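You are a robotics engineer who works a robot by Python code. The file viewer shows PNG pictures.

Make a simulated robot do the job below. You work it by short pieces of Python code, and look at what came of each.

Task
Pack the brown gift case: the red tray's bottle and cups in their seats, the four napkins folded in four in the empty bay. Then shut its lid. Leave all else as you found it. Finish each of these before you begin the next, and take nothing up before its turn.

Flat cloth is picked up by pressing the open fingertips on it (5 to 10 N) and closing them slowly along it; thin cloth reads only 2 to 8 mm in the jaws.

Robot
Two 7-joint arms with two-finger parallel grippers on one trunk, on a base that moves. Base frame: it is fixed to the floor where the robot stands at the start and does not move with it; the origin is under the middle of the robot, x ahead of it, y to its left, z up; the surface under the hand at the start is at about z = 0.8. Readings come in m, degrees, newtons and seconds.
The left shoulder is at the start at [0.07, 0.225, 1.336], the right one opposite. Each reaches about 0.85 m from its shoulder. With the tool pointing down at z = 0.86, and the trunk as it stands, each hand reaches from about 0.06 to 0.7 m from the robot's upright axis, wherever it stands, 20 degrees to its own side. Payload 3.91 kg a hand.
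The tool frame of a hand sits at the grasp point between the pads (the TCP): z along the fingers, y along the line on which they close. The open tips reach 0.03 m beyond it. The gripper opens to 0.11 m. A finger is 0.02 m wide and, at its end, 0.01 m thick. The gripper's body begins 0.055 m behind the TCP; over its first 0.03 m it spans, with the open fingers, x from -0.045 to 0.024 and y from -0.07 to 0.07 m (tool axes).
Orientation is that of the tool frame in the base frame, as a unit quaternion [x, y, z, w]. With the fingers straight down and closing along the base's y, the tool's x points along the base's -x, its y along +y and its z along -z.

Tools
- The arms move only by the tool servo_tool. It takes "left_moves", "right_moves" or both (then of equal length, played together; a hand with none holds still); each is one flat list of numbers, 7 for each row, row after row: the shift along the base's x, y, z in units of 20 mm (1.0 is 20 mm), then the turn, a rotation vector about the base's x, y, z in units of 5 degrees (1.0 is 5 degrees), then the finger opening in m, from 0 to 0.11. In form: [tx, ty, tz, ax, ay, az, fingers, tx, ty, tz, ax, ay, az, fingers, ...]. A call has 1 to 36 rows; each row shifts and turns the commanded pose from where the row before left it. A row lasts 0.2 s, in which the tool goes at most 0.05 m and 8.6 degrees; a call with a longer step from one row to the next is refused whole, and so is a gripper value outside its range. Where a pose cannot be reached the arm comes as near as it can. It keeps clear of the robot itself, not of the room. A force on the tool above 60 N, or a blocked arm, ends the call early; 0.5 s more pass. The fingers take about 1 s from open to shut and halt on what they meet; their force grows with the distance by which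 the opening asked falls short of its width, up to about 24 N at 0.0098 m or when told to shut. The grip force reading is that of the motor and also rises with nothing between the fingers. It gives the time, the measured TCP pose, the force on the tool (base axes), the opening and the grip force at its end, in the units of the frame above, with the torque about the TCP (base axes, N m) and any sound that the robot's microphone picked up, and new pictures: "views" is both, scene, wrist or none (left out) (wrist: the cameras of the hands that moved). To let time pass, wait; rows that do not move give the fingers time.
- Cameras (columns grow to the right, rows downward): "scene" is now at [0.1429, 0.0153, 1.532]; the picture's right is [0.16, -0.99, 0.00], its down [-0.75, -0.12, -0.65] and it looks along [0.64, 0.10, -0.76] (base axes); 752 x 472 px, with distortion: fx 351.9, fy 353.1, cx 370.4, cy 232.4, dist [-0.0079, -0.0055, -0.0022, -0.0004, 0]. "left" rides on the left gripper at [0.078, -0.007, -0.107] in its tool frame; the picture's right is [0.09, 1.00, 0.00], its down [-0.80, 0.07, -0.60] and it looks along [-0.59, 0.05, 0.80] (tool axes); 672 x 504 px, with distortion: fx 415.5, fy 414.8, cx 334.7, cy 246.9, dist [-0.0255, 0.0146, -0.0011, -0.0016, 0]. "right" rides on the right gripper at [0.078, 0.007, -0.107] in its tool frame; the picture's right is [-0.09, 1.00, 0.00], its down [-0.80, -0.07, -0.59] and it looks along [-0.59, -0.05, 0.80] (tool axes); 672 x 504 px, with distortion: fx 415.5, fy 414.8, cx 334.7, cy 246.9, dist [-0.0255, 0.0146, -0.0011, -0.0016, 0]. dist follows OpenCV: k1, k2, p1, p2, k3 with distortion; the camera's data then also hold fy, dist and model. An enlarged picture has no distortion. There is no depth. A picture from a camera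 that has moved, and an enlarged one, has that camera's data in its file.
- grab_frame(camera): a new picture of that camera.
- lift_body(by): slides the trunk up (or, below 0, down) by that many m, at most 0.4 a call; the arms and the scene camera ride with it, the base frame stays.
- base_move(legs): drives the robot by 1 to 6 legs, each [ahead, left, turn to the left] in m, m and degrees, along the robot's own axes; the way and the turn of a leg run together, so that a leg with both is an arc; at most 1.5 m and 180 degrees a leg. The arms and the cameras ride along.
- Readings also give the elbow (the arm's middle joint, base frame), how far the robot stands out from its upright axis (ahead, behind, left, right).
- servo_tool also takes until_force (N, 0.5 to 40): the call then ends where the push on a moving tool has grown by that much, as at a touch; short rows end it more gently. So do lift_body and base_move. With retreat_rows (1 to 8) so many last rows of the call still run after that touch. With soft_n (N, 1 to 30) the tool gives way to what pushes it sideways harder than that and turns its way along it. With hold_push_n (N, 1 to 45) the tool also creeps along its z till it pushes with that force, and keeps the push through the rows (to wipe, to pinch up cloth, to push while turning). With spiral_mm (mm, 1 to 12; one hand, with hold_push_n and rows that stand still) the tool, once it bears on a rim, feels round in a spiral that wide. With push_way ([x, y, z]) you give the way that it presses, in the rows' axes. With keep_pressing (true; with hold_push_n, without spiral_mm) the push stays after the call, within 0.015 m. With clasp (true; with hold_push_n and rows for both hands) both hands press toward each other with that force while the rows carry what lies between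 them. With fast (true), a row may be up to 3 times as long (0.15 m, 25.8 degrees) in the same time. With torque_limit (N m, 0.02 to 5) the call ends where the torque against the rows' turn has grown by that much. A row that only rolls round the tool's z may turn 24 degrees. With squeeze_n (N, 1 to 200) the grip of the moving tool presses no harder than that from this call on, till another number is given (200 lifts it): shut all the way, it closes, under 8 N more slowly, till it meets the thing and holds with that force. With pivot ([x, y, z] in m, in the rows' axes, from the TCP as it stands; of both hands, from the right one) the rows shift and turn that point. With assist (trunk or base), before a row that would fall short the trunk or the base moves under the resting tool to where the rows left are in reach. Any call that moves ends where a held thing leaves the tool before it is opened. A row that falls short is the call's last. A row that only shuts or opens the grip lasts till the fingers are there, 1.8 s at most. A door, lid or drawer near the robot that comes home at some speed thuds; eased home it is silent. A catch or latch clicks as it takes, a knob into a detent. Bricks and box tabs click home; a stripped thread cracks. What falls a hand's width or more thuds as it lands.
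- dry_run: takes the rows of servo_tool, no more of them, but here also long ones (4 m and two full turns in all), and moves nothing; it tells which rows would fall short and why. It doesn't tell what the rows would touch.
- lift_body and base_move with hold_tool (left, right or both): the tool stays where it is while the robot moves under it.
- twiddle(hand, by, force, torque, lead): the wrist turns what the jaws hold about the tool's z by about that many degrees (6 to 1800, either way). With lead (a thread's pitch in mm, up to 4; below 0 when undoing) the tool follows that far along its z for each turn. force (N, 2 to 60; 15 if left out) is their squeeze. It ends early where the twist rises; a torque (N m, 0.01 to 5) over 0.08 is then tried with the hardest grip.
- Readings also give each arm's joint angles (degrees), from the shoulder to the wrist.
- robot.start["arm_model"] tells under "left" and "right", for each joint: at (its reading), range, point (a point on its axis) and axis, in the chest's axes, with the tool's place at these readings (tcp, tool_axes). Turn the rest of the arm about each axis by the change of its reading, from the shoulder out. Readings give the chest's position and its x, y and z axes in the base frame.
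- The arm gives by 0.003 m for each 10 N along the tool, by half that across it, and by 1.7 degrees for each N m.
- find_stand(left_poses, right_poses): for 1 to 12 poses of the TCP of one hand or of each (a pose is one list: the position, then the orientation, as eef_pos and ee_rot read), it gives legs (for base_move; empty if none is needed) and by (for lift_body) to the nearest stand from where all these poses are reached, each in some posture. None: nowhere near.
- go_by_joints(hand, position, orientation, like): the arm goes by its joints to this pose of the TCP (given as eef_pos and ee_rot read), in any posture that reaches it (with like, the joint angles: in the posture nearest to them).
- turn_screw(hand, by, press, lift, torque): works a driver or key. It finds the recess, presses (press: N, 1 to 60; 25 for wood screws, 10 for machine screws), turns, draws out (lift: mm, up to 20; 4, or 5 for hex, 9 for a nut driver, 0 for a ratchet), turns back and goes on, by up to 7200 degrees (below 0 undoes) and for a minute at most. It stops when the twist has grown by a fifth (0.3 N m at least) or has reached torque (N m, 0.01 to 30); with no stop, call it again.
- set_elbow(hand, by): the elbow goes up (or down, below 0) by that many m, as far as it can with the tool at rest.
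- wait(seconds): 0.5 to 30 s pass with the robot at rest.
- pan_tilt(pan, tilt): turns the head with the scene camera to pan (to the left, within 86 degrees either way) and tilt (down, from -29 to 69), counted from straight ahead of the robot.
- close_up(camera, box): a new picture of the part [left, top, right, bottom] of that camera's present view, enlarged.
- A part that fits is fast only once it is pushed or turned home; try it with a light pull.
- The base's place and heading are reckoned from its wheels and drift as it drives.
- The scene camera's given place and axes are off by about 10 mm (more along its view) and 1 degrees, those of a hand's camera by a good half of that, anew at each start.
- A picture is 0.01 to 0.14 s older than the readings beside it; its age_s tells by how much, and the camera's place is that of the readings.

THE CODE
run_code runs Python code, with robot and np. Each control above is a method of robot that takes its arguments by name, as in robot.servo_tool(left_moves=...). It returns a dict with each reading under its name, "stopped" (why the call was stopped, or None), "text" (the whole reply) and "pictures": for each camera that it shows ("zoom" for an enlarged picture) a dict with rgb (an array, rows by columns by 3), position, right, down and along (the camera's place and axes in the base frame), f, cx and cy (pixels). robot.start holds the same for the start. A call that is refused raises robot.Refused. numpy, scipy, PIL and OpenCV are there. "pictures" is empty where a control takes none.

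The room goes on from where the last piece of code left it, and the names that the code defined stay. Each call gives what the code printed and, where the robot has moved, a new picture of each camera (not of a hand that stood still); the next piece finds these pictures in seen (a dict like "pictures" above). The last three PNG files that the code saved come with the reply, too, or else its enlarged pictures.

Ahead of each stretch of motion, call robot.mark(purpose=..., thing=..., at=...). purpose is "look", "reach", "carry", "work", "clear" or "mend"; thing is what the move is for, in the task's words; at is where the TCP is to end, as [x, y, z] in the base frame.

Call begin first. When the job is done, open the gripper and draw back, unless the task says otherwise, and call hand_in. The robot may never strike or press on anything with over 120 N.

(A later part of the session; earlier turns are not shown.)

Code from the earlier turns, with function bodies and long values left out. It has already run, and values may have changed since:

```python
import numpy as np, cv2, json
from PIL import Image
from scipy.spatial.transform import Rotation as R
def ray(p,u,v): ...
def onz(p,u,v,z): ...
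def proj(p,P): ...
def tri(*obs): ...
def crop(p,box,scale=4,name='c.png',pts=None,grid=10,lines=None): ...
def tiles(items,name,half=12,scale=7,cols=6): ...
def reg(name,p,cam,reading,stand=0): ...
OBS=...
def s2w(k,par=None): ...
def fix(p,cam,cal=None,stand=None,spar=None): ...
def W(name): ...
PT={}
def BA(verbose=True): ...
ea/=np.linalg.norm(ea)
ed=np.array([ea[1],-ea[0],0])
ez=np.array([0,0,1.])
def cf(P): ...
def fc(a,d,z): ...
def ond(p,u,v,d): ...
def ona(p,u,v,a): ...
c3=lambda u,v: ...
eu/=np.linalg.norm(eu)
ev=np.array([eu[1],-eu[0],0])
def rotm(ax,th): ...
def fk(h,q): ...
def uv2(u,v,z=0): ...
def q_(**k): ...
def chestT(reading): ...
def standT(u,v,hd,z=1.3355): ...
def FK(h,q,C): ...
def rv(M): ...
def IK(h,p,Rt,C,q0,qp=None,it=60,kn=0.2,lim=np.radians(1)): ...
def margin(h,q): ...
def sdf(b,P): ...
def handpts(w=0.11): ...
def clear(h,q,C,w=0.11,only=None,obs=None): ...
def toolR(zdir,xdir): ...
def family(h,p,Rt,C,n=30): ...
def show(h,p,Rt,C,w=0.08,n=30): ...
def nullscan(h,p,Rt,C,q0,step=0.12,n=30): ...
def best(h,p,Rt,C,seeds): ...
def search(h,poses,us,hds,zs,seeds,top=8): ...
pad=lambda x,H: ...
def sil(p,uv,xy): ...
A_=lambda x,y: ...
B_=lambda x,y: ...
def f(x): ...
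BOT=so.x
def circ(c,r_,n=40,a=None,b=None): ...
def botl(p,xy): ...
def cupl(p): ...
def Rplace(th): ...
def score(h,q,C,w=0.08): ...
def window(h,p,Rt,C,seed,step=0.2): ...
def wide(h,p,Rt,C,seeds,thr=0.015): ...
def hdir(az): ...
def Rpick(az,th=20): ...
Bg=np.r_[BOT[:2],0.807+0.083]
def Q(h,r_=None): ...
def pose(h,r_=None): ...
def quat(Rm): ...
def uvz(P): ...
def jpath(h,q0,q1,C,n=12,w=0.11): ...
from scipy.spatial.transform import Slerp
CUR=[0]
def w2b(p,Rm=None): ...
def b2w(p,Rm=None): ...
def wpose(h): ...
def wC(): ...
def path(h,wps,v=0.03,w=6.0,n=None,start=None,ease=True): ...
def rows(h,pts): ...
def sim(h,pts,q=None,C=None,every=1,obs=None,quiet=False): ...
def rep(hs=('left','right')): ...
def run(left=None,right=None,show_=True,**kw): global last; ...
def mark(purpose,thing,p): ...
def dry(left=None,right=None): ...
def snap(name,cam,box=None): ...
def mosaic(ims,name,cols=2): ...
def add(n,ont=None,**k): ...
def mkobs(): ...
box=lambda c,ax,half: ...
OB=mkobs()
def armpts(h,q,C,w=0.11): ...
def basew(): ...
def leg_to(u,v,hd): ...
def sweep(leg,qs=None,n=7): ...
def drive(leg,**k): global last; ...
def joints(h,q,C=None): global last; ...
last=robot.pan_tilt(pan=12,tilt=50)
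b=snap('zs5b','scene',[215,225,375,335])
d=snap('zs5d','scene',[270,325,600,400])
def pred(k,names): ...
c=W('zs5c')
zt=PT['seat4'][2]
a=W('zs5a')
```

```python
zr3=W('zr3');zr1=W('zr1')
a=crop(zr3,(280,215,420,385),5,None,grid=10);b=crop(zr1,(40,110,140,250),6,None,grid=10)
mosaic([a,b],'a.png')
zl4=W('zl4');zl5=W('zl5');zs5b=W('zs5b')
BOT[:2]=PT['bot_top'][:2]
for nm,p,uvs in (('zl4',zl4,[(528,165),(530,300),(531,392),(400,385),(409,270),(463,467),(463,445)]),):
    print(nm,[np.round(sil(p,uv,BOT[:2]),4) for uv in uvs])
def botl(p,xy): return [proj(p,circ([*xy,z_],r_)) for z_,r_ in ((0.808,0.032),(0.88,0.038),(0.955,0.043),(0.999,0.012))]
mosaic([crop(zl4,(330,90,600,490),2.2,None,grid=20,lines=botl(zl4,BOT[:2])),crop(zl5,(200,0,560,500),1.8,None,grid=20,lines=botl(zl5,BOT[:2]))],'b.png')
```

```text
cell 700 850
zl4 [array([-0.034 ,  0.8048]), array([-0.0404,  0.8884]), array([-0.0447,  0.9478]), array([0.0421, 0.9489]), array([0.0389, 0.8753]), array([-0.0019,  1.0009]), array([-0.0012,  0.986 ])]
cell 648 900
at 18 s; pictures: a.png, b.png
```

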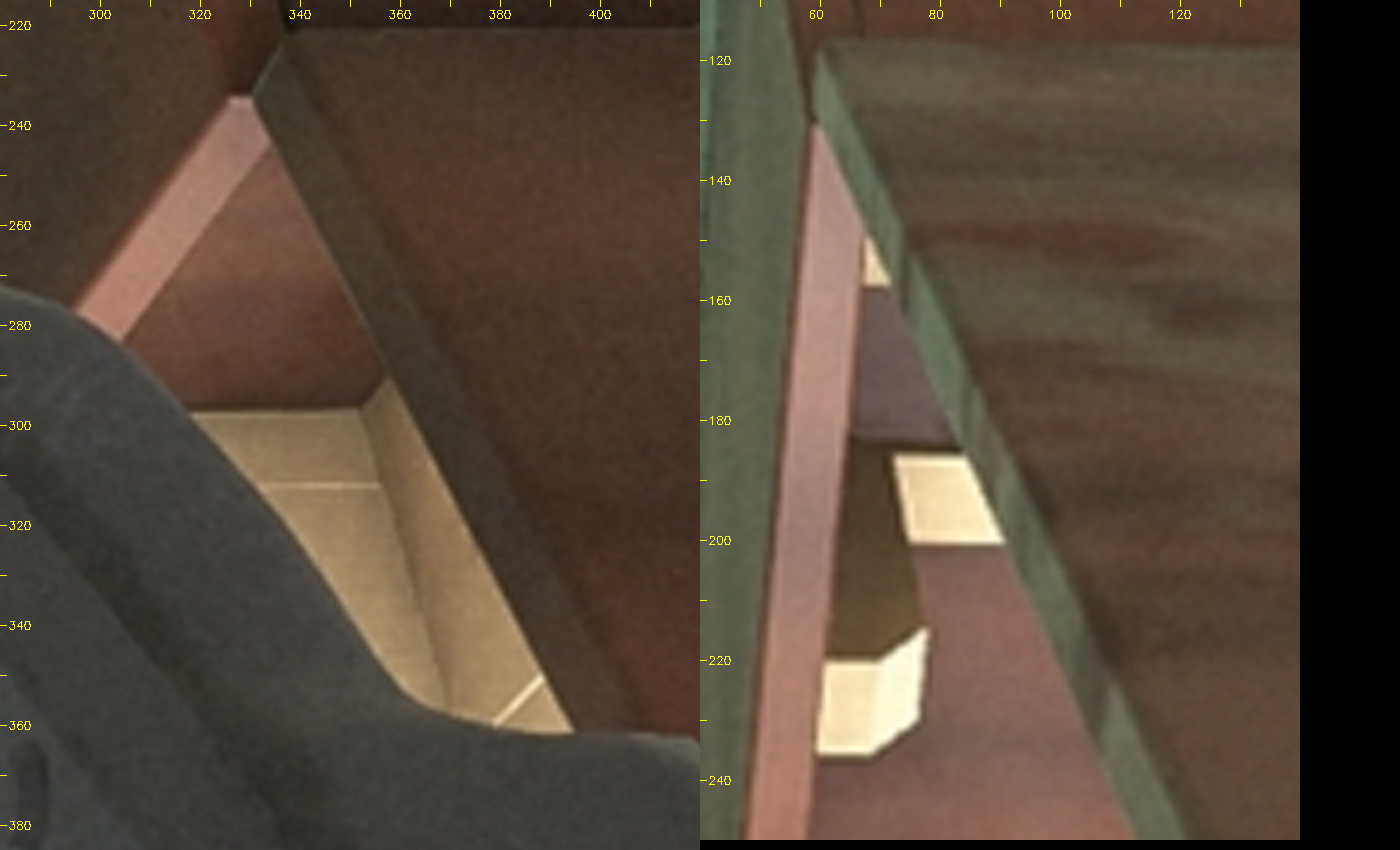

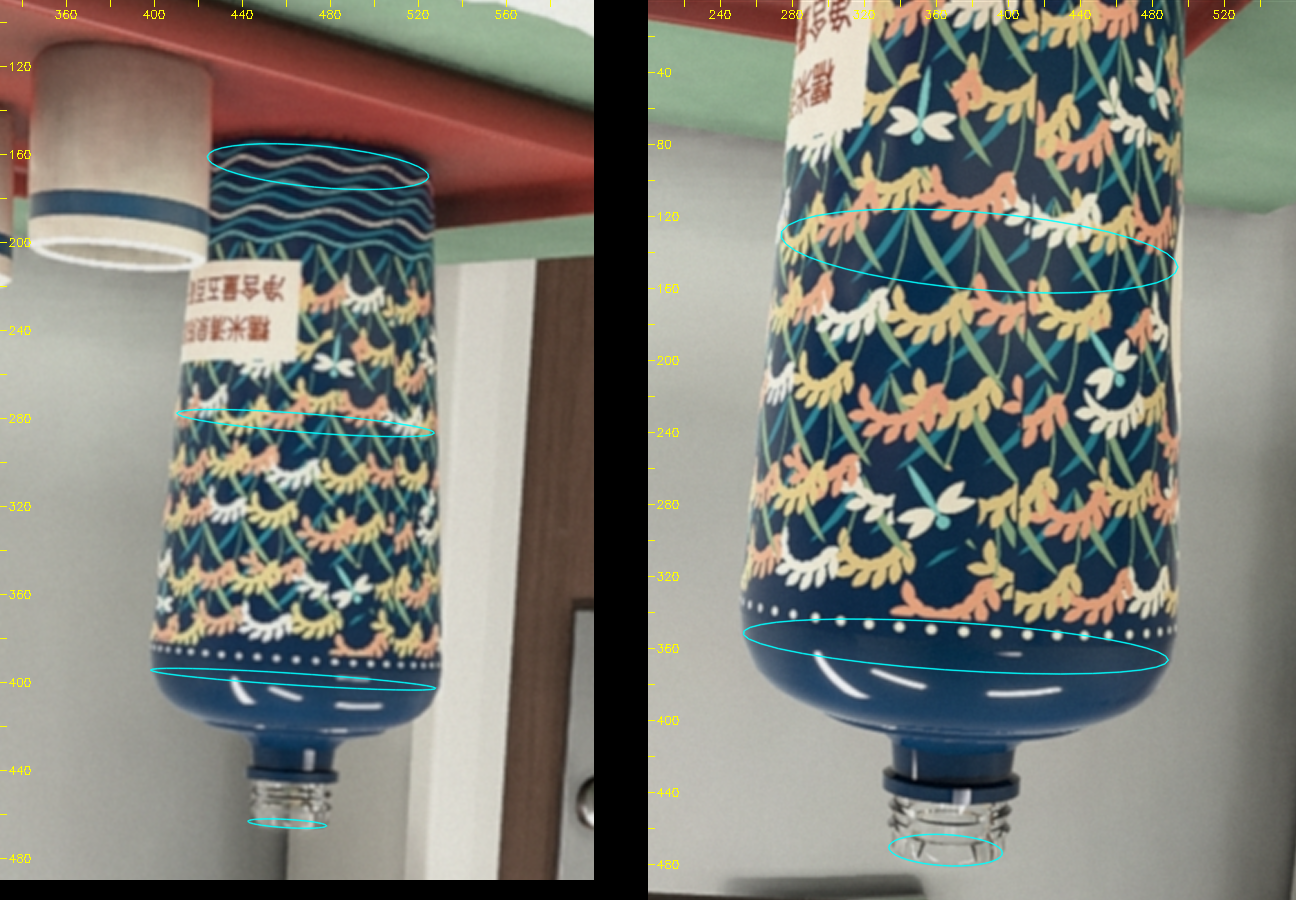

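```python
Bxy=np.array([0.9397,0.5530])
pg=np.r_[Bxy,0.890]-0.013*hdir(15);Rg=Rpick(15,20)
pts=path('left',[(pg-0.05*Rg[:,2]+0.003*ez,Rg,0.11),(pg,Rg,0.11)],v=0.018,w=3)
sim('left',pts,every=3);print(dry(left=pts))
mark('reach','bottle',pg)
run(left=pts)
```

```text
0 [0.843 0.542 0.944] [-28  27 -12  99  32 -16  31] e0.000 elb [0.887 0.07  1.174] (0.157, 'table', 'flange') (0.085, 'table', 'hand')
3 [0.851 0.582 0.919] [-19  25 -14  86  31  -9  33] e0.000 elb [0.87  0.107 1.154] (0.125, 'table', 'flange') (0.052, 'table', 'hand')
6 [0.861 0.626 0.897] [ -9  23 -15  73  28  -4  34] e0.000 elb [0.854 0.152 1.142] (0.1, 'table', 'flange') (0.026, 'table', 'hand')
8 [0.867 0.645 0.89 ] [ -5  22 -15  67  27  -3  35] e0.000 elb [0.848 0.171 1.14 ] (0.093, 'table', 'flange') (0.019, 'table', 'hand')
every row is in reach
t 19.9 stopped None chest z 1.4205
left uvz [0.865 0.644 0.891] case [0.6919 0.2162 0.8908] F [-1.9, -1.4, -2.3] T [0.05, -0.59, 0.12] w 0.1099 gf 0.1 
   q [-5.6, 21.8, -13.8, 68.6, 27.0, -2.8, 34.1] elb [0.845 0.168 1.14 ] [(0.096, 'table', 'flange'), (0.251, 'lid', 'wrist')]
  >> left joints allow a turn about the tool's z of: [290.0, -160.0]
   err mm [-1.7 -1.3  0.8] deg [ 0.3 -0.1  0.1]
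at 20 s; pictures: scene, left
```

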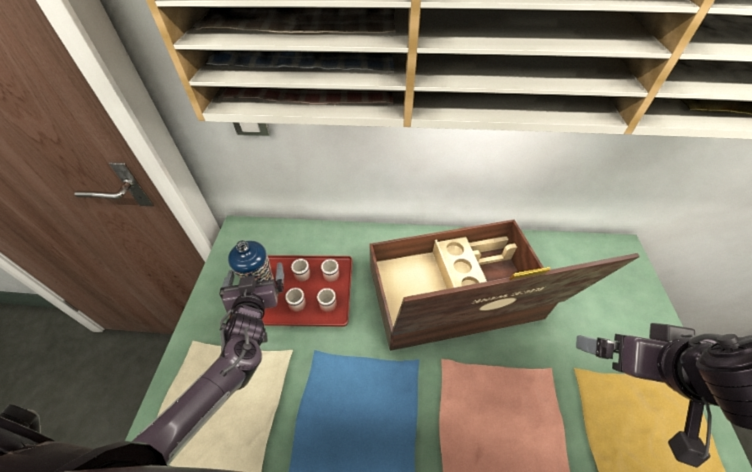

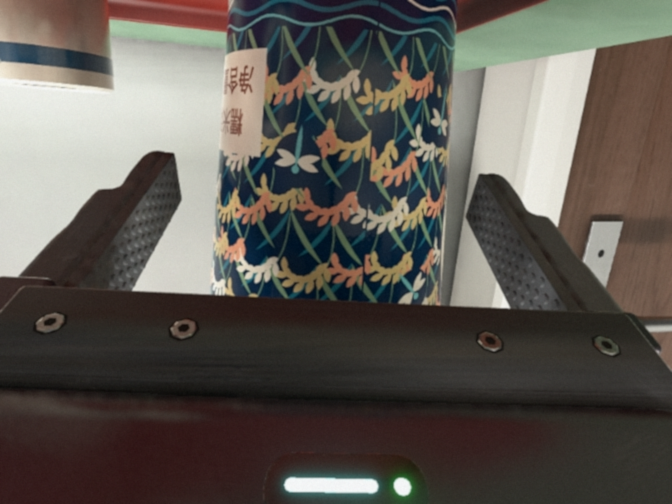

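```python
reg('l6',seen['left'],'left',last,CUR[0]);l6=W('l6')
print([np.round(sil(l6,uv,Bxy),4) for uv in ((228,30),(456,30),(220,130),(451,130),(215,200),(446,200),(211,280),(441,280))])
p,Rm=wpose('left');print('axis in tool',Rm.T@(np.r_[Bxy,0.896]-p))
crop(l6,(140,0,520,310),2.5,'a.png',grid=20,lines=[proj(l6,circ([*Bxy,z_],0.033+0.08*(z_-0.808))) for z_ in (0.83,0.85,0.87,0.89)])
```

```text
[array([0.0352, 0.8329]), array([-0.034 ,  0.8282]), array([0.0377, 0.8616]), array([-0.0365,  0.8567]), array([0.0395, 0.8836]), array([-0.038 ,  0.8786]), array([0.0411, 0.911 ]), array([-0.0401,  0.9057])]
axis in tool [-0.0098  0.0015  0.0118]
at 20 s; pictures: a.png
```

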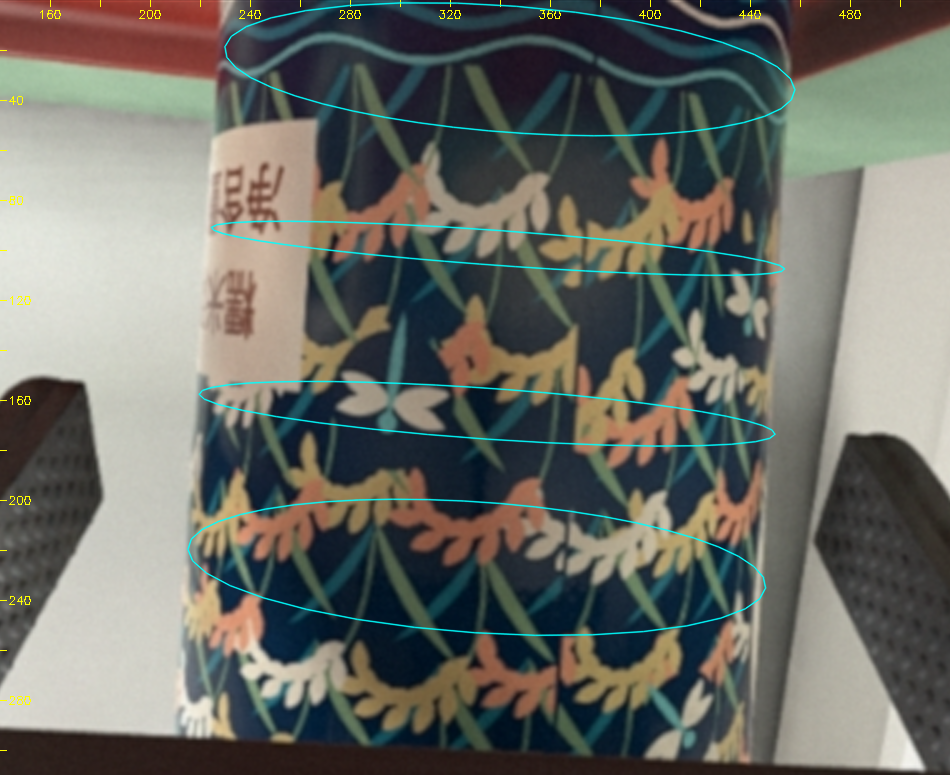

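```python
p,Rm=wpose('left');F0=np.array(last['left_wrist_force']);T0=np.array(last['left_wrist_torque'])
mark('reach','bottle',p)
run(left=[(p,Rm,0.0)])
p,Rm=wpose('left')
BT=dict(foot=Rm.T@(np.r_[Bxy,0.808]-p),axis=Rm.T@ez);BT['foot'][1]=0;print(BT)
reg('l7',robot.grab_frame(camera='left')['pictures']['left'],'left',last,CUR[0])
```

```text
t 21.4 stopped None chest z 1.4205
left uvz [0.864 0.643 0.89 ] case [0.6914 0.2154 0.8905] F [-1.7, -0.5, -1.9] T [0.07, -0.66, 0.1] w 0.0794 gf 23.8 
   q [-5.7, 21.7, -13.9, 68.6, 27.2, -2.7, 33.9] elb [0.844 0.167 1.14 ] [(0.095, 'table', 'flange'), (0.25, 'lid', 'wrist')]
  >> left_mean force: [-1.53, -1.1, -2.13]
  >> right_mean force: [0.59, 0.36, -0.48]
  >> left joints allow a turn about the tool's z of: [290.0, -160.0]
   err mm [-0.8 -0.4 -0.3] deg [ 0.  -0.   0.2]
{'foot': array([0.0724, 0.    , 0.0424]), 'axis': array([-0.9401,  0.0063, -0.341 ])}
at 21 s; pictures: scene, left
```

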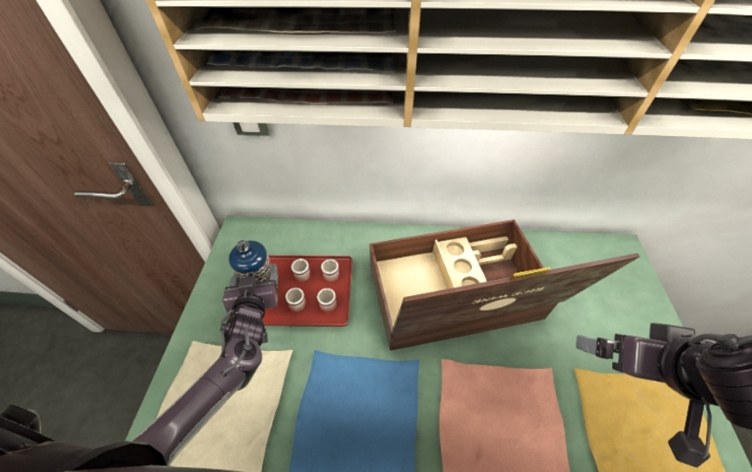

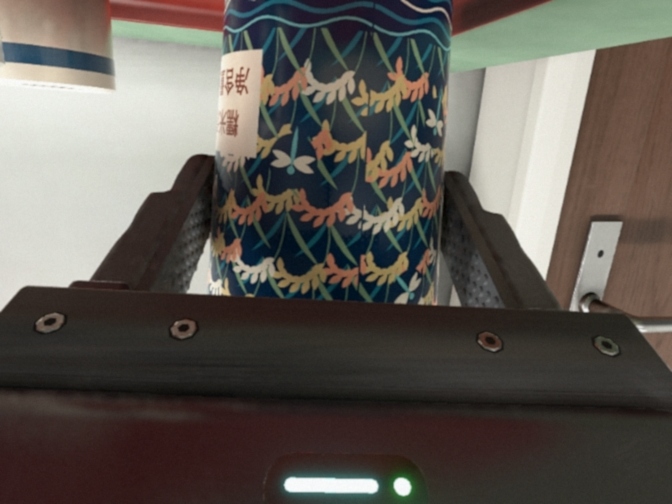

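```python
BT['axis'][1]=0;BT['axis']/=np.linalg.norm(BT['axis'])
def bot_pts(p,Rm):
    hs=np.array([0.03,0.06,0.09,0.125,0.16,0.18]);rr_=np.array([0.04,0.038,0.04,0.043,0.018,0.014])
    return p+(BT['foot']+hs[:,None]*BT['axis'])@Rm.T,rr_
OB2=dict(OB);OB2['cups']=box(np.r_[np.mean([PT['cup'+k][:2] for k in 'ABCD'],0),0.828],[eu,ev,ez],[0.065,0.07,0.023]);OB2['block']=box(fc(0.178,0.122,0.848),[ea,ed,ez],[0.045,0.114,0.039])
def bot_clear(p,Rm):
    P,r_=bot_pts(p,Rm);return min((round(float((sdf(b,P)-r_).min()),3),n) for n,b in OB2.items())
def bottle_pose(a,dfoot,zaxis):
    zt=np.cross(BT['axis'],[0,1,0]);B=np.stack([BT['axis'],[0,1,0],zt],1)
    y=Rplace(20)[:,1];Rm=np.stack([-ed,y,np.cross(-ed,y)],1)@B.T
    return fc(a,dfoot,zaxis)-Rm@BT['foot'],Rm
pS,RS=bottle_pose(0.0703,0.220,0.857);print(cf(pS),np.degrees(rv(RS@Rplace(20).T)))
pE,_=bottle_pose(0.50,0.225,0.985)
p,Rm=wpose('left');print('turn',np.degrees(np.linalg.norm(rv(RS@Rm.T))))
pts1=path('left',[(p+0.07*ez,Rm,0),(pE,RS,0)],v=0.03,w=6)
q,wr=sim('left',pts1,every=3);print(min(bot_clear(a,b) for a,b,g in pts1[2:]),len(pts1))
def simdrive(h,q,p,Rm,leg,n=8,v=True):
    pb,t=basew();Cn=wC()
    for s_ in np.linspace(0,1,n):
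        th=np.radians(leg[2])*s_;pp=pb+rotm([0,0,1],t+th/2)@np.array([leg[0],leg[1],0])*s_*np.sinc(th/2/np.pi);Rz=rotm([0,0,1],th)
        C=(pp+Rz@(Cn[0]-pb),Rz@Cn[1]);q,e=IK(h,p,Rm,C,q,it=15)
        if v: print('  drive',np.degrees(q).round(),'%.3f'%e,uvz(FK(h,q,C)[2][3]),clear(h,q,C,0.08,'arm')[0])
    return q,C
q2,C2=simdrive('left',q,pE,RS,leg_to(0.47,0.16,-36))
pts2=path('left',[(bottle_pose(0.33,0.222,0.968)[0],RS,0),(bottle_pose(0.0703,0.22,0.945)[0],RS,0),(pS,RS,0)],start=(pE,RS,0),v=0.03)
sim('left',[(a,b,0.08) for a,b,g in pts2],q=q2,C=C2,every=2)
```

```text
[0.0703 0.1375 0.8722] [0.0076 0.0639 0.    ]
turn 179.46430182330215
0 [0.864 0.643 0.904] [ -6  23 -14  71  27  -5  34] e0.000 elb [0.848 0.163 1.142] (0.107, 'table', 'flange') (0.033, 'table', 'hand')
3 [0.864 0.643 0.963] [-12  29 -12  86  25 -14  31] e0.000 elb [0.881 0.144 1.158] (0.166, 'table', 'flange') (0.092, 'table', 'hand')
6 [0.861 0.643 0.972] [-13  38 -14  88  19 -13  25] e0.000 elb [0.919 0.147 1.182] (0.178, 'table', 'flange') (0.107, 'table', 'hand')
9 [0.854 0.642 0.979] [-13  46 -17  91  13 -12  19] e0.000 elb [0.951 0.157 1.21 ] (0.192, 'table', 'flange') (0.129, 'table', 'hand')
12 [0.843 0.641 0.985] [-12  54 -20  93   6 -12  12] e0.000 elb [0.974 0.172 1.238] (0.207, 'table', 'flange') (0.155, 'table', 'hand')
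15 [0.828 0.64  0.99 ] [ -8  59 -24  95  -2 -13   4] e0.000 elb [0.989 0.191 1.261] (0.223, 'table', 'flange') (0.161, 'table', 'hand')
18 [0.809 0.638 0.994] [ -1  63 -28  96 -12 -16  -5] e0.000 elb [0.994 0.21  1.275] (0.199, 'shelf', 'wrist') (0.163, 'table', 'hand')
21 [0.787 0.636 0.996] [  8  63 -33  97 -24 -20 -15] e0.000 elb [0.991 0.231 1.278] (0.164, 'shelf', 'wrist') (0.165, 'table', 'hand')
24 [0.761 0.634 0.998] [ 17  60 -37  96 -37 -27 -24] e0.000 elb [0.978 0.256 1.271] (0.131, 'shelf', 'wrist') (0.165, 'table', 'hand')
27 [0.732 0.631 0.999] [ 27  54 -42  95 -49 -35 -32] e0.000 elb [0.956 0.288 1.261] (0.102, 'shelf', 'wrist') (0.165, 'table', 'hand')
30 [0.699 0.628 1.   ] [ 36  46 -48  91 -61 -44 -37] e0.000 elb [0.923 0.323 1.252] (0.08, 'shelf', 'wrist') (0.141, 'wl', 'hand')
33 [0.665 0.625 1.   ] [ 43  38 -53  86 -73 -51 -41] e0.000 elb [0.882 0.357 1.248] (0.067, 'shelf', 'wrist') (0.108, 'lid', 'hand')
34 [0.66  0.625 1.   ] [ 44  36 -54  85 -74 -52 -41] e0.000 elb [0.875 0.362 1.248] (0.066, 'shelf', 'wrist') (0.103, 'lid', 'hand')
(0.052, 'cups') 35
  drive [ 44.  36. -54.  85. -74. -52. -41.] 0.000 [0.875 0.362 1.248] (0.066, 'shelf', 'wrist')
  drive [ 39.  44. -52.  93. -76. -51. -36.] 0.000 [0.886 0.379 1.253] (0.064, 'shelf', 'wrist')
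  drive [ 34.  52. -50. 100. -75. -50. -31.] 0.000 [0.895 0.397 1.265] (0.061, 'shelf', 'wrist')
  drive [ 28.  60. -48. 107. -72. -48. -27.] 0.000 [0.903 0.417 1.286] (0.059, 'shelf', 'wrist')
  drive [ 22.  70. -47. 113. -67. -45. -24.] 0.000 [0.906 0.439 1.318] (0.056, 'shelf', 'fore')
  drive [ 15.  80. -47. 119. -58. -42. -21.] 0.000 [0.901 0.465 1.363] (0.043, 'shelf', 'fore')
  drive [  8.  91. -50. 124. -47. -40. -19.] 0.000 [0.881 0.497 1.415] (0.023, 'shelf', 'fore')
  drive [  3. 101. -56. 128. -33. -38. -18.] 0.000 [0.845 0.531 1.464] (0.004, 'shelf', 'fore')
0 [0.649 0.627 0.999] [  4  99 -54 128 -37 -39 -17] e0.000 elb [0.846 0.533 1.451] (0.002, 'shelf', 'fore') (0.076, 'wl', 'hand')
2 [0.6   0.64  0.994] [  8  85 -47 124 -54 -44 -12] e0.000 elb [0.839 0.54  1.385] (0.001, 'shelf', 'fore') (0.056, 'wl', 'hand')
4 [0.546 0.654 0.988] [ 15  70 -44 117 -70 -49  -8] e0.000 elb [0.808 0.548 1.314] (0.013, 'shelf', 'upper') (0.058, 'wl', 'hand')
6 [0.492 0.669 0.983] [ 23  57 -45 108 -81 -54  -5] e0.000 elb [0.759 0.558 1.264] (0.042, 'shelf', 'upper') (0.048, 'wl', 'hand')
8 [0.427 0.686 0.979] [ 40  47 -60  97 -83 -52   0] e0.000 elb [0.693 0.59  1.262] (0.026, 'shelf', 'upper') (0.087, 'lid', 'hand')
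10 [0.355 0.706 0.976] [ 48  35 -64  82 -82 -53  -2] e0.000 elb [0.621 0.6   1.256] (0.026, 'shelf', 'upper') (0.085, 'lid', 'hand')
12 [0.292 0.723 0.972] [ 53  24 -66  65 -78 -53  -9] e0.000 elb [0.557 0.597 1.26 ] (0.024, 'shelf', 'upper') (0.071, 'wr', 'hand')
14 [0.252 0.734 0.965] [ 57  16 -67  52 -72 -51 -16] e0.000 elb [0.514 0.588 1.267] (0.023, 'shelf', 'upper') (0.035, 'wr', 'hand')
16 [0.245 0.736 0.946] [ 57  13 -69  47 -67 -50 -20] e0.000 elb [0.504 0.582 1.264] (0.028, 'shelf', 'upper') (0.016, 'wr', 'hand')
18 [0.245 0.736 0.887] [ 54   8 -74  35 -53 -45 -29] e0.000 elb [0.484 0.561 1.251] (0.049, 'shelf', 'upper') (0.003, 'wr', 'hand')
19 [0.245 0.736 0.872] [ 54   6 -74  31 -50 -43 -32] e0.000 elb [0.476 0.554 1.248] (0.053, 'lid', 'wrist') (0.003, 'wr', 'hand')
at 21 s; pictures: none, as the robot has not moved
```

```python
def ride(h,q,leg,n=6,v=True,bot=True):
    pb,t=basew();Cn=wC();w=(9,)
    for s_ in np.linspace(0,1,n):
        th=np.radians(leg[2])*s_;pp=pb+rotm([0,0,1],t+th/2)@np.array([leg[0],leg[1],0])*s_*np.sinc(th/2/np.pi);Rz=rotm([0,0,1],th)
        C=(pp+Rz@(Cn[0]-pb),Rz@Cn[1]);p,Rm,P,A=FK(h,q,C);c=clear(h,q,C,0.08);w=min(w,c[0])
        if v: print('  ride',cf(p).round(3),uvz(P[3]),c[:2],bot_clear(p,Rm) if bot else '')
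    return C,w
p,Rm=wpose('left')
for A_st in ((0.40,0.17,-20),(0.43,0.165,-28),(0.47,0.16,-36),(0.38,0.17,-14)):
    leg=leg_to(*A_st);CA=standT(*A_st,1.4205);Cn=wC();pU=bottle_pose(0.085,0.222,0.968)[0]
    pH=Cn[0]+Cn[1]@(CA[1].T@(pU-CA[0]));RH=Cn[1]@CA[1].T@RS
    print(A_st,'hand at P',cf(pH))
    pE2=fc(0.52,0.13,1.0)
    RE=Slerp([0,1],R.from_matrix([RS,RH]))(1.0).as_matrix()
    pts=path('left',[(p+0.07*ez,Rm,0.08),(fc(0.62,0.15,0.995),Slerp([0,1],R.from_matrix([Rm,RS]))(0.55).as_matrix(),0.08),(pE2,RE,0.08),(pH,RH,0.08)],v=0.03,w=7)
    q,wr=sim('left',pts,quiet=True);print(' to H',wr,np.degrees(q).round(),len(pts))
    C,w=ride('left',q,leg,n=4)
    q,wr=sim('left',path('left',[(bottle_pose(0.0703,0.22,0.93)[0],RS,0.08),(pS,RS,0.08)],start=(pU,RS,0.08)),q=q,C=C,every=9)
```

```text
(0.4, 0.17, -20) hand at P [0.3464 0.1203 0.9817]
 to H (0.033, 'table', 'hand') [ 53.   7. -60.  54. -71. -61. -30.] 35
  ride [0.346 0.12  0.982] [0.721 0.405 1.248] [(0.044, 'wl', 'hand'), (0.059, 'lid', 'hand')] (0.018, 'lid')
  ride [0.259 0.134 0.982] [0.657 0.458 1.248] [(0.075, 'lid', 'wrist'), (0.076, 'tab', 'wrist')] (0.03, 'lid')
  ride [0.17  0.141 0.982] [0.589 0.506 1.248] [(0.071, 'shelf', 'fore'), (0.08, 'lid', 'upper')] (0.033, 'wf')
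  ride [0.082 0.141 0.982] [0.518 0.549 1.248] [(0.051, 'wr', 'hand'), (0.06, 'shelf', 'upper')] (0.032, 'wf')
0 [0.255 0.735 0.974] [ 53   6 -61  53 -69 -61 -31] e0.000 elb [0.517 0.547 1.247] (0.062, 'shelf', 'upper') (0.043, 'wr', 'hand')
5 [0.245 0.736 0.872] [ 51  -3 -72  31 -43 -48 -48] e0.000 elb [0.474 0.522 1.237] (0.045, 'lid', 'fore') (0.003, 'wr', 'hand')
(0.43, 0.165, -28) hand at P [0.3958 0.1464 0.9817]
 to H (0.033, 'table', 'hand') [ 61.  13. -74.  56. -75. -47. -14.] 33
  ride [0.396 0.146 0.982] [0.75  0.425 1.281] [(0.054, 'wl', 'hand'), (0.066, 'shelf', 'fore')] (0.017, 'wl')
  ride [0.291 0.157 0.982] [0.679 0.488 1.281] [(0.054, 'shelf', 'fore'), (0.067, 'wl', 'hand')] (0.025, 'wf')
  ride [0.186 0.155 0.982] [0.6   0.542 1.281] [(0.038, 'shelf', 'upper'), (0.075, 'wf', 'hand')] (0.025, 'wf')
  ride [0.081 0.141 0.982] [0.515 0.586 1.281] [(0.015, 'shelf', 'upper'), (0.051, 'wr', 'hand')] (0.032, 'wf')
0 [0.255 0.735 0.974] [ 60  13 -75  55 -73 -47 -14] e0.000 elb [0.513 0.583 1.278] (0.018, 'shelf', 'upper') (0.043, 'wr', 'hand')
5 [0.245 0.736 0.872] [ 55   1 -82  30 -51 -40 -31] e0.000 elb [0.467 0.545 1.252] (0.053, 'lid', 'wrist') (0.003, 'wr', 'hand')
(0.47, 0.16, -36) hand at P [0.4399 0.1716 0.9817]
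 to H (0.033, 'table', 'hand') [ 65.  18. -82.  55. -75. -39.  -5.] 31
  ride [0.44  0.172 0.982] [0.772 0.432 1.301] [(0.044, 'wl', 'hand'), (0.054, 'shelf', 'fore')] (0.021, 'wl')
  ride [0.319 0.181 0.982] [0.695 0.504 1.301] [(0.036, 'shelf', 'fore'), (0.05, 'wl', 'hand')] (0.02, 'wf')
  ride [0.198 0.171 0.982] [0.607 0.562 1.301] [(0.009, 'shelf', 'upper'), (0.063, 'wf', 'hand')] (0.021, 'wf')
  ride [0.081 0.141 0.982] [0.511 0.605 1.301] [(-0.01, 'shelf', 'upper'), (0.051, 'wr', 'hand')] (0.033, 'wf')
0 [0.255 0.735 0.974] [ 64  17 -82  54 -73 -39  -6] e0.000 elb [0.509 0.603 1.298] (-0.007, 'shelf', 'upper') (0.043, 'wr', 'hand')
5 [0.245 0.736 0.872] [ 58   4 -88  28 -53 -33 -22] e0.000 elb [0.46  0.554 1.262] (0.045, 'shelf', 'upper') (0.003, 'wr', 'hand')
(0.38, 0.17, -14) hand at P [0.3091 0.1024 0.9817]
 to H (0.033, 'table', 'hand') [ 53.   2. -60.  52. -67. -63. -38.] 37
  ride [0.309 0.102 0.982] [0.697 0.401 1.247] [(0.044, 'lid', 'wrist'), (0.054, 'wl', 'hand')] (-0.001, 'lid')
  ride [0.234 0.118 0.982] [0.638 0.446 1.247] [(0.059, 'lid', 'wrist'), (0.059, 'tab', 'wrist')] (0.014, 'lid')
  ride [0.158 0.131 0.982] [0.577 0.488 1.247] [(0.067, 'lid', 'fore'), (0.073, 'tab', 'wrist')] (0.027, 'lid')
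  ride [0.082 0.142 0.982] [0.514 0.528 1.247] [(0.051, 'wr', 'hand'), (0.062, 'lid', 'upper')] (0.032, 'wf')
0 [0.255 0.735 0.974] [ 52   2 -61  51 -65 -62 -39] e0.000 elb [0.512 0.526 1.245] (0.06, 'lid', 'upper') (0.043, 'wr', 'hand')
5 [0.245 0.736 0.872] [ 51  -9 -72  25 -39 -48 -56] e0.000 elb [0.461 0.501 1.241] (0.032, 'lid', 'fore') (0.003, 'wr', 'hand')
at 21 s; pictures: none, as the robot has not moved
```

```python
A_st=(0.415,0.168,-23)
CA=standT(*A_st,1.4205);Cn=wC();pU=bottle_pose(0.085,0.228,0.968)[0]
pH=Cn[0]+Cn[1]@(CA[1].T@(pU-CA[0]));RH=Cn[1]@CA[1].T@RS;print(cf(pH))
p,Rm=wpose('left');pE2=fc(0.52,0.14,1.0)
pts=path('left',[(p+0.07*ez,Rm,0),(fc(0.62,0.16,0.995),Slerp([0,1],R.from_matrix([Rm,RS]))(0.55).as_matrix(),0),(pE2,RH,0)],v=0.025,w=6.5)
print(len(pts),sim('left',[(a,b,0.08) for a,b,g in pts],every=4)[1],min(bot_clear(a,b) for a,b,g in pts[2:]),dry(left=pts))
mark('carry','bottle',pE2)
run(left=pts)
```

```text
[0.3623 0.1363 0.9817]
0 [0.864 0.643 0.902] [ -6  22 -14  71  27  -5  34] e0.000 elb [0.847 0.164 1.141] (0.105, 'table', 'flange') (0.031, 'table', 'hand')
4 [0.863 0.642 0.967] [-12  31 -12  87  23 -14  29] e0.000 elb [0.891 0.143 1.163] (0.17, 'table', 'flange') (0.097, 'table', 'hand')
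8 [0.849 0.635 0.981] [-15  44 -16  92  16 -13  20] e0.000 elb [0.943 0.148 1.203] (0.191, 'table', 'flange') (0.126, 'table', 'hand')
12 [0.824 0.623 0.989] [-15  55 -20  98   7 -15   9] e0.000 elb [0.979 0.164 1.244] (0.213, 'table', 'flange') (0.137, 'table', 'hand')
16 [0.795 0.612 0.993] [ -9  63 -25 102  -5 -18  -2] e0.000 elb [0.997 0.19  1.274] (0.226, 'shelf', 'wrist') (0.135, 'table', 'hand')
20 [0.767 0.608 0.996] [  4  63 -31 103 -25 -26 -14] e0.000 elb [0.993 0.222 1.277] (0.174, 'shelf', 'wrist') (0.139, 'table', 'hand')
24 [0.732 0.609 0.999] [ 21  54 -38  99 -51 -41 -21] e0.000 elb [0.958 0.273 1.253] (0.113, 'shelf', 'wrist') (0.148, 'table', 'hand')
28 [0.692 0.615 1.   ] [ 37  39 -46  88 -76 -55 -24] e0.000 elb [0.89  0.34  1.236] (0.071, 'shelf', 'wrist') (0.112, 'wl', 'hand')
30 [0.679 0.617 1.   ] [ 42  34 -49  83 -83 -58 -23] e0.000 elb [0.865 0.36  1.238] (0.066, 'shelf', 'wrist') (0.099, 'wl', 'hand')
31 (0.031, 'table', 'hand') (0.049, 'cups') every row is in reach
t 28.1 stopped None chest z 1.4202
left uvz [0.679 0.617 1.001] case [0.5201 0.1408 1.0006] F [0.3, 0.4, -5.3] T [-0.13, -0.11, -0.04] w 0.0794 gf 24.1 
   q [43.6, 35.0, -52.4, 84.0, -84.0, -55.8, -19.8] elb [0.87  0.365 1.244] [(0.061, 'shelf', 'wrist'), (0.121, 'lid', 'wrist')]
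  >> left joints allow a turn about the tool's z of: [170.0, -190.0]
   err mm [ 0.8 -0.   0.6] deg [0.1 0.2 0.4]
at 28 s; pictures: scene, left
```

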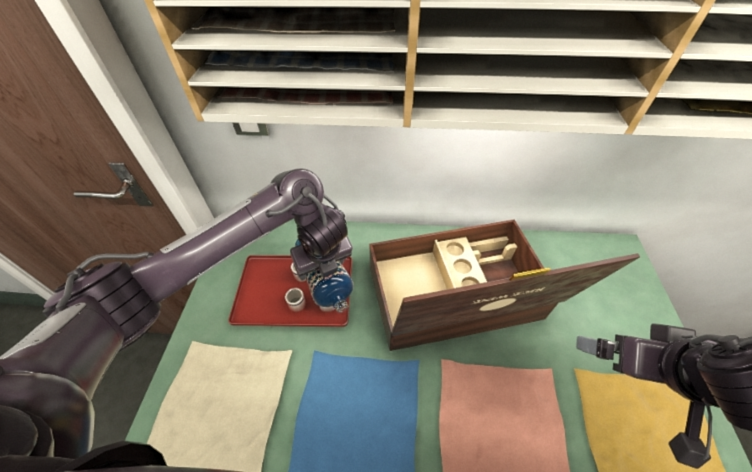

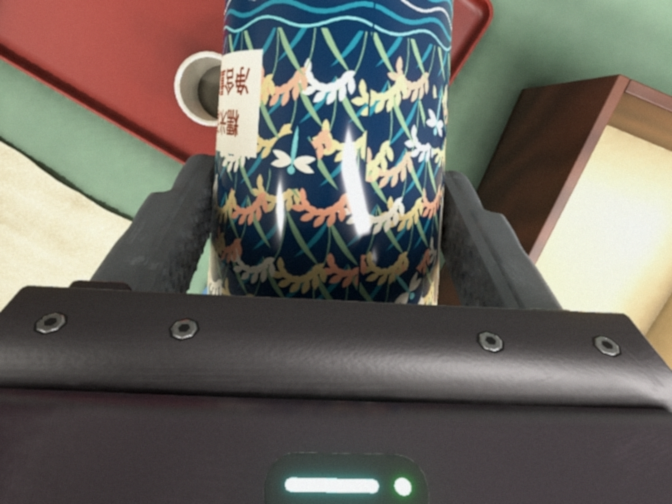

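```python
pts=path('left',[(pH,RH,0)],v=0.025)
print(len(pts),sim('left',[(a,b,0.08) for a,b,g in pts],every=3)[1],min(bot_clear(a,b) for a,b,g in pts),dry(left=pts))
mark('carry','bottle',pH)
run(left=pts)
leg=leg_to(*A_st);print(leg);ride('left',Q('left'),leg);sweep(leg,n=3)
```

```text
0 [0.671 0.62  1.   ] [ 44  33 -53  82 -83 -56 -21] e0.000 elb [0.86  0.37  1.244] (0.064, 'shelf', 'wrist') (0.093, 'wl', 'hand')
3 [0.613 0.634 0.992] [ 48  23 -56  72 -81 -59 -21] e0.000 elb [0.81  0.39  1.241] (0.072, 'shelf', 'wrist') (0.055, 'wl', 'hand')
6 [0.551 0.65  0.985] [ 52  13 -59  59 -75 -60 -25] e0.000 elb [0.753 0.406 1.247] (0.08, 'lid', 'wrist') (0.057, 'wl', 'hand')
8 [0.526 0.656 0.982] [ 54   8 -60  53 -71 -60 -28] e0.000 elb [0.729 0.41  1.253] (0.079, 'lid', 'wrist') (0.045, 'wl', 'hand')
9 (0.045, 'wl', 'hand') (0.021, 'wl') every row is in reach
t 30.3 stopped None chest z 1.4207
left uvz [0.526 0.656 0.981] case [0.3618 0.1368 0.9812] F [-0.4, 0.5, -4.2] T [-0.08, -0.05, -0.15] w 0.0794 gf 24.3 
   q [56.1, 9.2, -65.1, 54.7, -73.1, -56.2, -22.9] elb [0.733 0.416 1.261] [(0.075, 'lid', 'wrist'), (0.076, 'shelf', 'fore')]
  >> left joints allow a turn about the tool's z of: [200.0, -340.0]
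   err mm [ 0.5 -0.5 -0.5] deg [ 0.1 -0.2  0. ]
[0.1324172429920264, -0.07628724649715198, -15.506179459935797]
  ride [0.363 0.133 0.984] [0.731 0.416 1.262] [(0.047, 'wl', 'hand'), (0.069, 'lid', 'hand')] (0.023, 'wl')
  ride [0.307 0.141 0.984] [0.692 0.45  1.262] [(0.057, 'wl', 'hand'), (0.071, 'shelf', 'fore')] (0.035, 'wf')
  ride [0.251 0.147 0.984] [0.651 0.482 1.262] [(0.065, 'shelf', 'fore'), (0.081, 'wf', 'hand')] (0.032, 'wf')
  ride [0.195 0.149 0.984] [0.609 0.513 1.262] [(0.06, 'shelf', 'fore'), (0.082, 'wf', 'hand')] (0.03, 'wf')
  ride [0.139 0.148 0.984] [0.565 0.54  1.262] [(0.053, 'shelf', 'upper'), (0.084, 'wf', 'hand')] (0.031, 'wf')
  ride [0.083 0.144 0.984] [0.52  0.566 1.262] [(0.04, 'shelf', 'upper'), (0.054, 'wr', 'hand')] (0.033, 'wf')
[0.523 0.061] -7 [('l', (0.046, 'wl', 'hand')), ('r', (0.098, 'lid', 'hand'))]
[0.473 0.118] -15 [('l', (0.063, 'shelf', 'fore')), ('r', (0.111, 'lid', 'hand'))]
[0.415 0.168] -23 [('l', (0.04, 'shelf', 'upper')), ('r', (0.143, 'lid', 'hand'))]
at 30 s; pictures: scene, left
```

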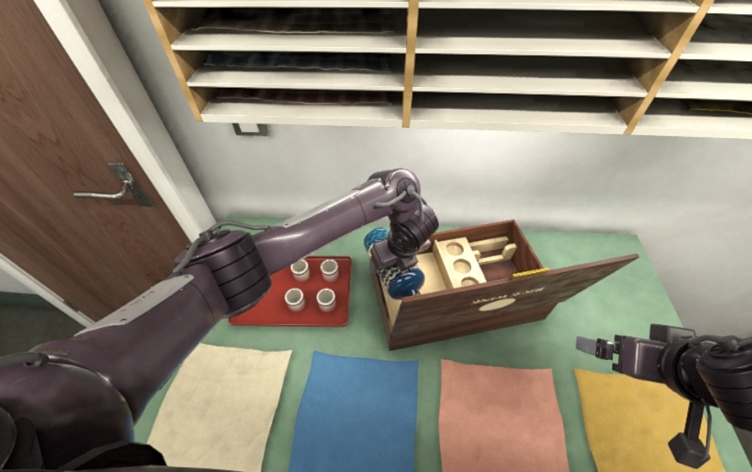

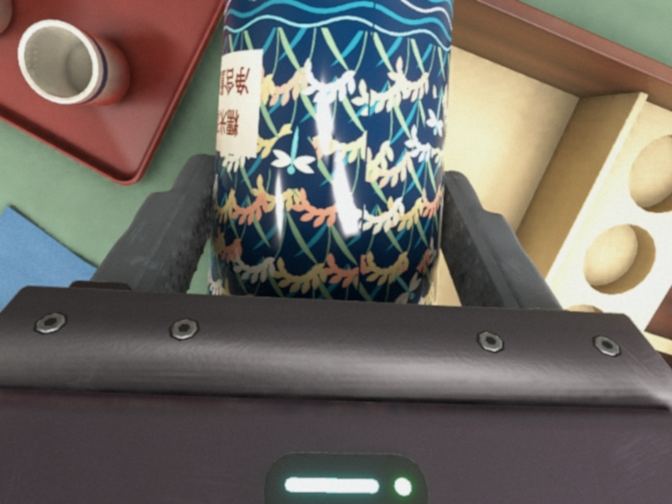

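```python
reg('l8',seen['left'],'left',last,CUR[0])
mark('carry','bottle',pU)
last=robot.set_elbow(hand='left',by=-0.02);rep(['left'])
leg=leg_to(*A_st);C_,w=ride('left',Q('left'),leg)
if w[0]>0.035:
    drive(leg);rep()
```

```text
t 31.1 stopped None chest z 1.4203
left uvz [0.525 0.656 0.981] case [0.3619 0.136  0.9812] F [0.0, 0.3, -4.3] T [-0.06, -0.03, -0.06] w 0.0794 gf 23.4 
   q [50.9, 8.3, -55.3, 55.6, -71.4, -64.7, -30.2] elb [0.732 0.402 1.241] [(0.074, 'lid', 'wrist'), (0.087, 'shelf', 'fore')]
  ride [0.362 0.132 0.984] [0.73  0.402 1.241] [(0.046, 'wl', 'hand'), (0.068, 'lid', 'hand')] (0.023, 'wl')
  ride [0.307 0.14  0.984] [0.692 0.436 1.241] [(0.057, 'wl', 'hand'), (0.078, 'lid', 'hand')] (0.035, 'wf')
  ride [0.251 0.146 0.984] [0.652 0.469 1.241] [(0.08, 'shelf', 'fore'), (0.082, 'wf', 'hand')] (0.032, 'wf')
  ride [0.195 0.148 0.984] [0.61  0.499 1.241] [(0.077, 'shelf', 'fore'), (0.08, 'lid', 'fore')] (0.031, 'wf')
  ride [0.139 0.147 0.984] [0.567 0.526 1.241] [(0.071, 'lid', 'upper'), (0.073, 'shelf', 'fore')] (0.031, 'wf')
  ride [0.083 0.143 0.984] [0.523 0.552 1.241] [(0.053, 'wr', 'hand'), (0.063, 'shelf', 'upper')] (0.033, 'wf')
stand 2 [0.415 0.17 ] -22.9 None
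t 33.2 stopped None chest z 1.4204
left uvz [0.258 0.744 0.981] case [0.0802 0.1491 0.9809] F [0.1, -0.7, -4.9] T [0.06, -0.06, -0.03] w 0.0794 gf 23.7 
   q [51.0, 8.3, -55.3, 55.7, -71.5, -64.7, -30.1] elb [0.526 0.554 1.241] [(0.061, 'shelf', 'upper'), (0.075, 'lid', 'upper')]
right uvz [-0.019  0.42   1.114] case [-0.0985 -0.2385  1.1145] F [1.0, -0.6, -0.3] T [-0.07, 0.3, -0.17] w 0.1099 gf 0.1 
   q [115.3, 91.1, -133.8, 137.0, -52.0, -33.1, 123.8] elb [-0.102  0.042  1.412] [(0.217, 'lid', 'flange'), (0.235, 'shelf', 'flange')]
at 33 s; pictures: scene, right, left
```

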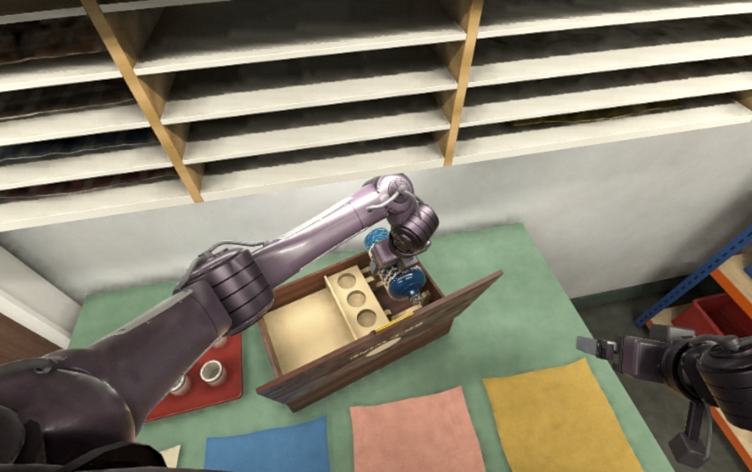

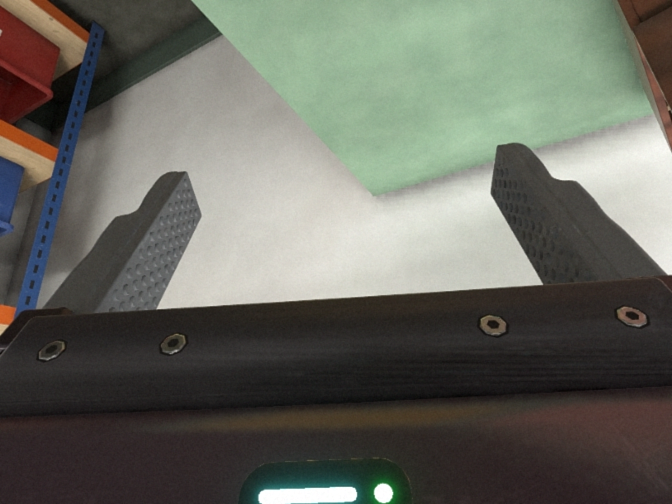

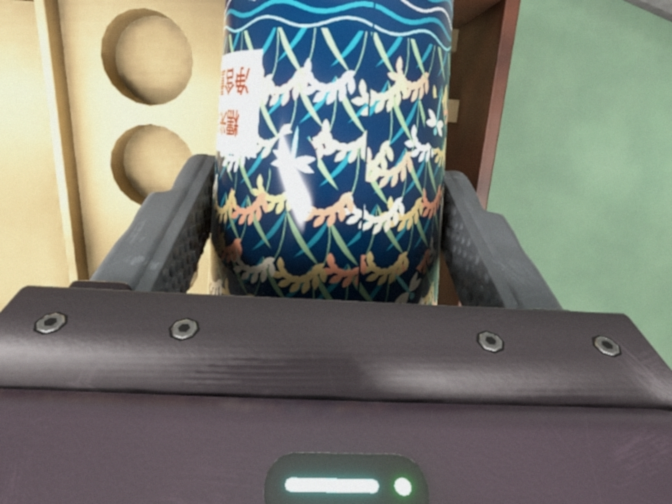

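```python
for c in ('scene','left','right'): reg(c[0]+'9',seen[c],c,last,CUR[0])
a=snap('zs9a','scene',[250,220,510,420]);b=snap('zs9b','scene',[315,225,455,345]);d=snap('zs9d','scene',[150,330,620,472])
mosaic([a,b],'a.png')
def circ_l(p,names,r_): return [proj(p,circ(PT[n],r_)) for n in names]
l9=W('l9');l8=W('l8')
mosaic([crop(l9,(20,0,260,240),3,None,grid=20,lines=circ_l(l9,['seat4'],0.0235)),crop(l9,(400,0,640,240),3,None,grid=20),crop(l8,(432,60,672,330),3,None,grid=20,lines=circ_l(l8,['seat4'],0.0235)),crop(l8,(0,0,240,240),3,None,grid=20,lines=circ_l(l8,['cupC'],0.022))],'b.png')
Image.fromarray(d['rgb']).save('c.png')
print(pred('zs9a',['case_nl','case_nr','case_flt','case_frt']),pred('zs9b',['seat4','blk_fr','blk_fl']),pred('zs9d',['cream_fr','blue_fl','blue_fr','pink_fl','pink_fr','yel_fl','yel_fr','cupB']))
```

```text
cell 752 472
cell 720 810
{'case_nl': [171.8, 453.2], 'case_nr': [537.8, 265.5], 'case_flt': [73.7, 183.3], 'case_frt': [426.9, 38.8]} {'seat4': [226.7, 219.0], 'blk_fr': [266.1, 156.7], 'blk_fl': [151.5, 205.4]} {'cream_fr': [50.5, 411.6], 'blue_fl': [91.7, 400.4], 'blue_fr': [281.3, 364.5], 'pink_fl': [318.6, 352.5], 'pink_fr': [495.0, 318.9], 'yel_fl': [528.5, 309.1], 'yel_fr': [692.4, 277.0], 'cupB': [100.3, 293.2]}
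at 33 s; pictures: a.png, b.png, c.png
```

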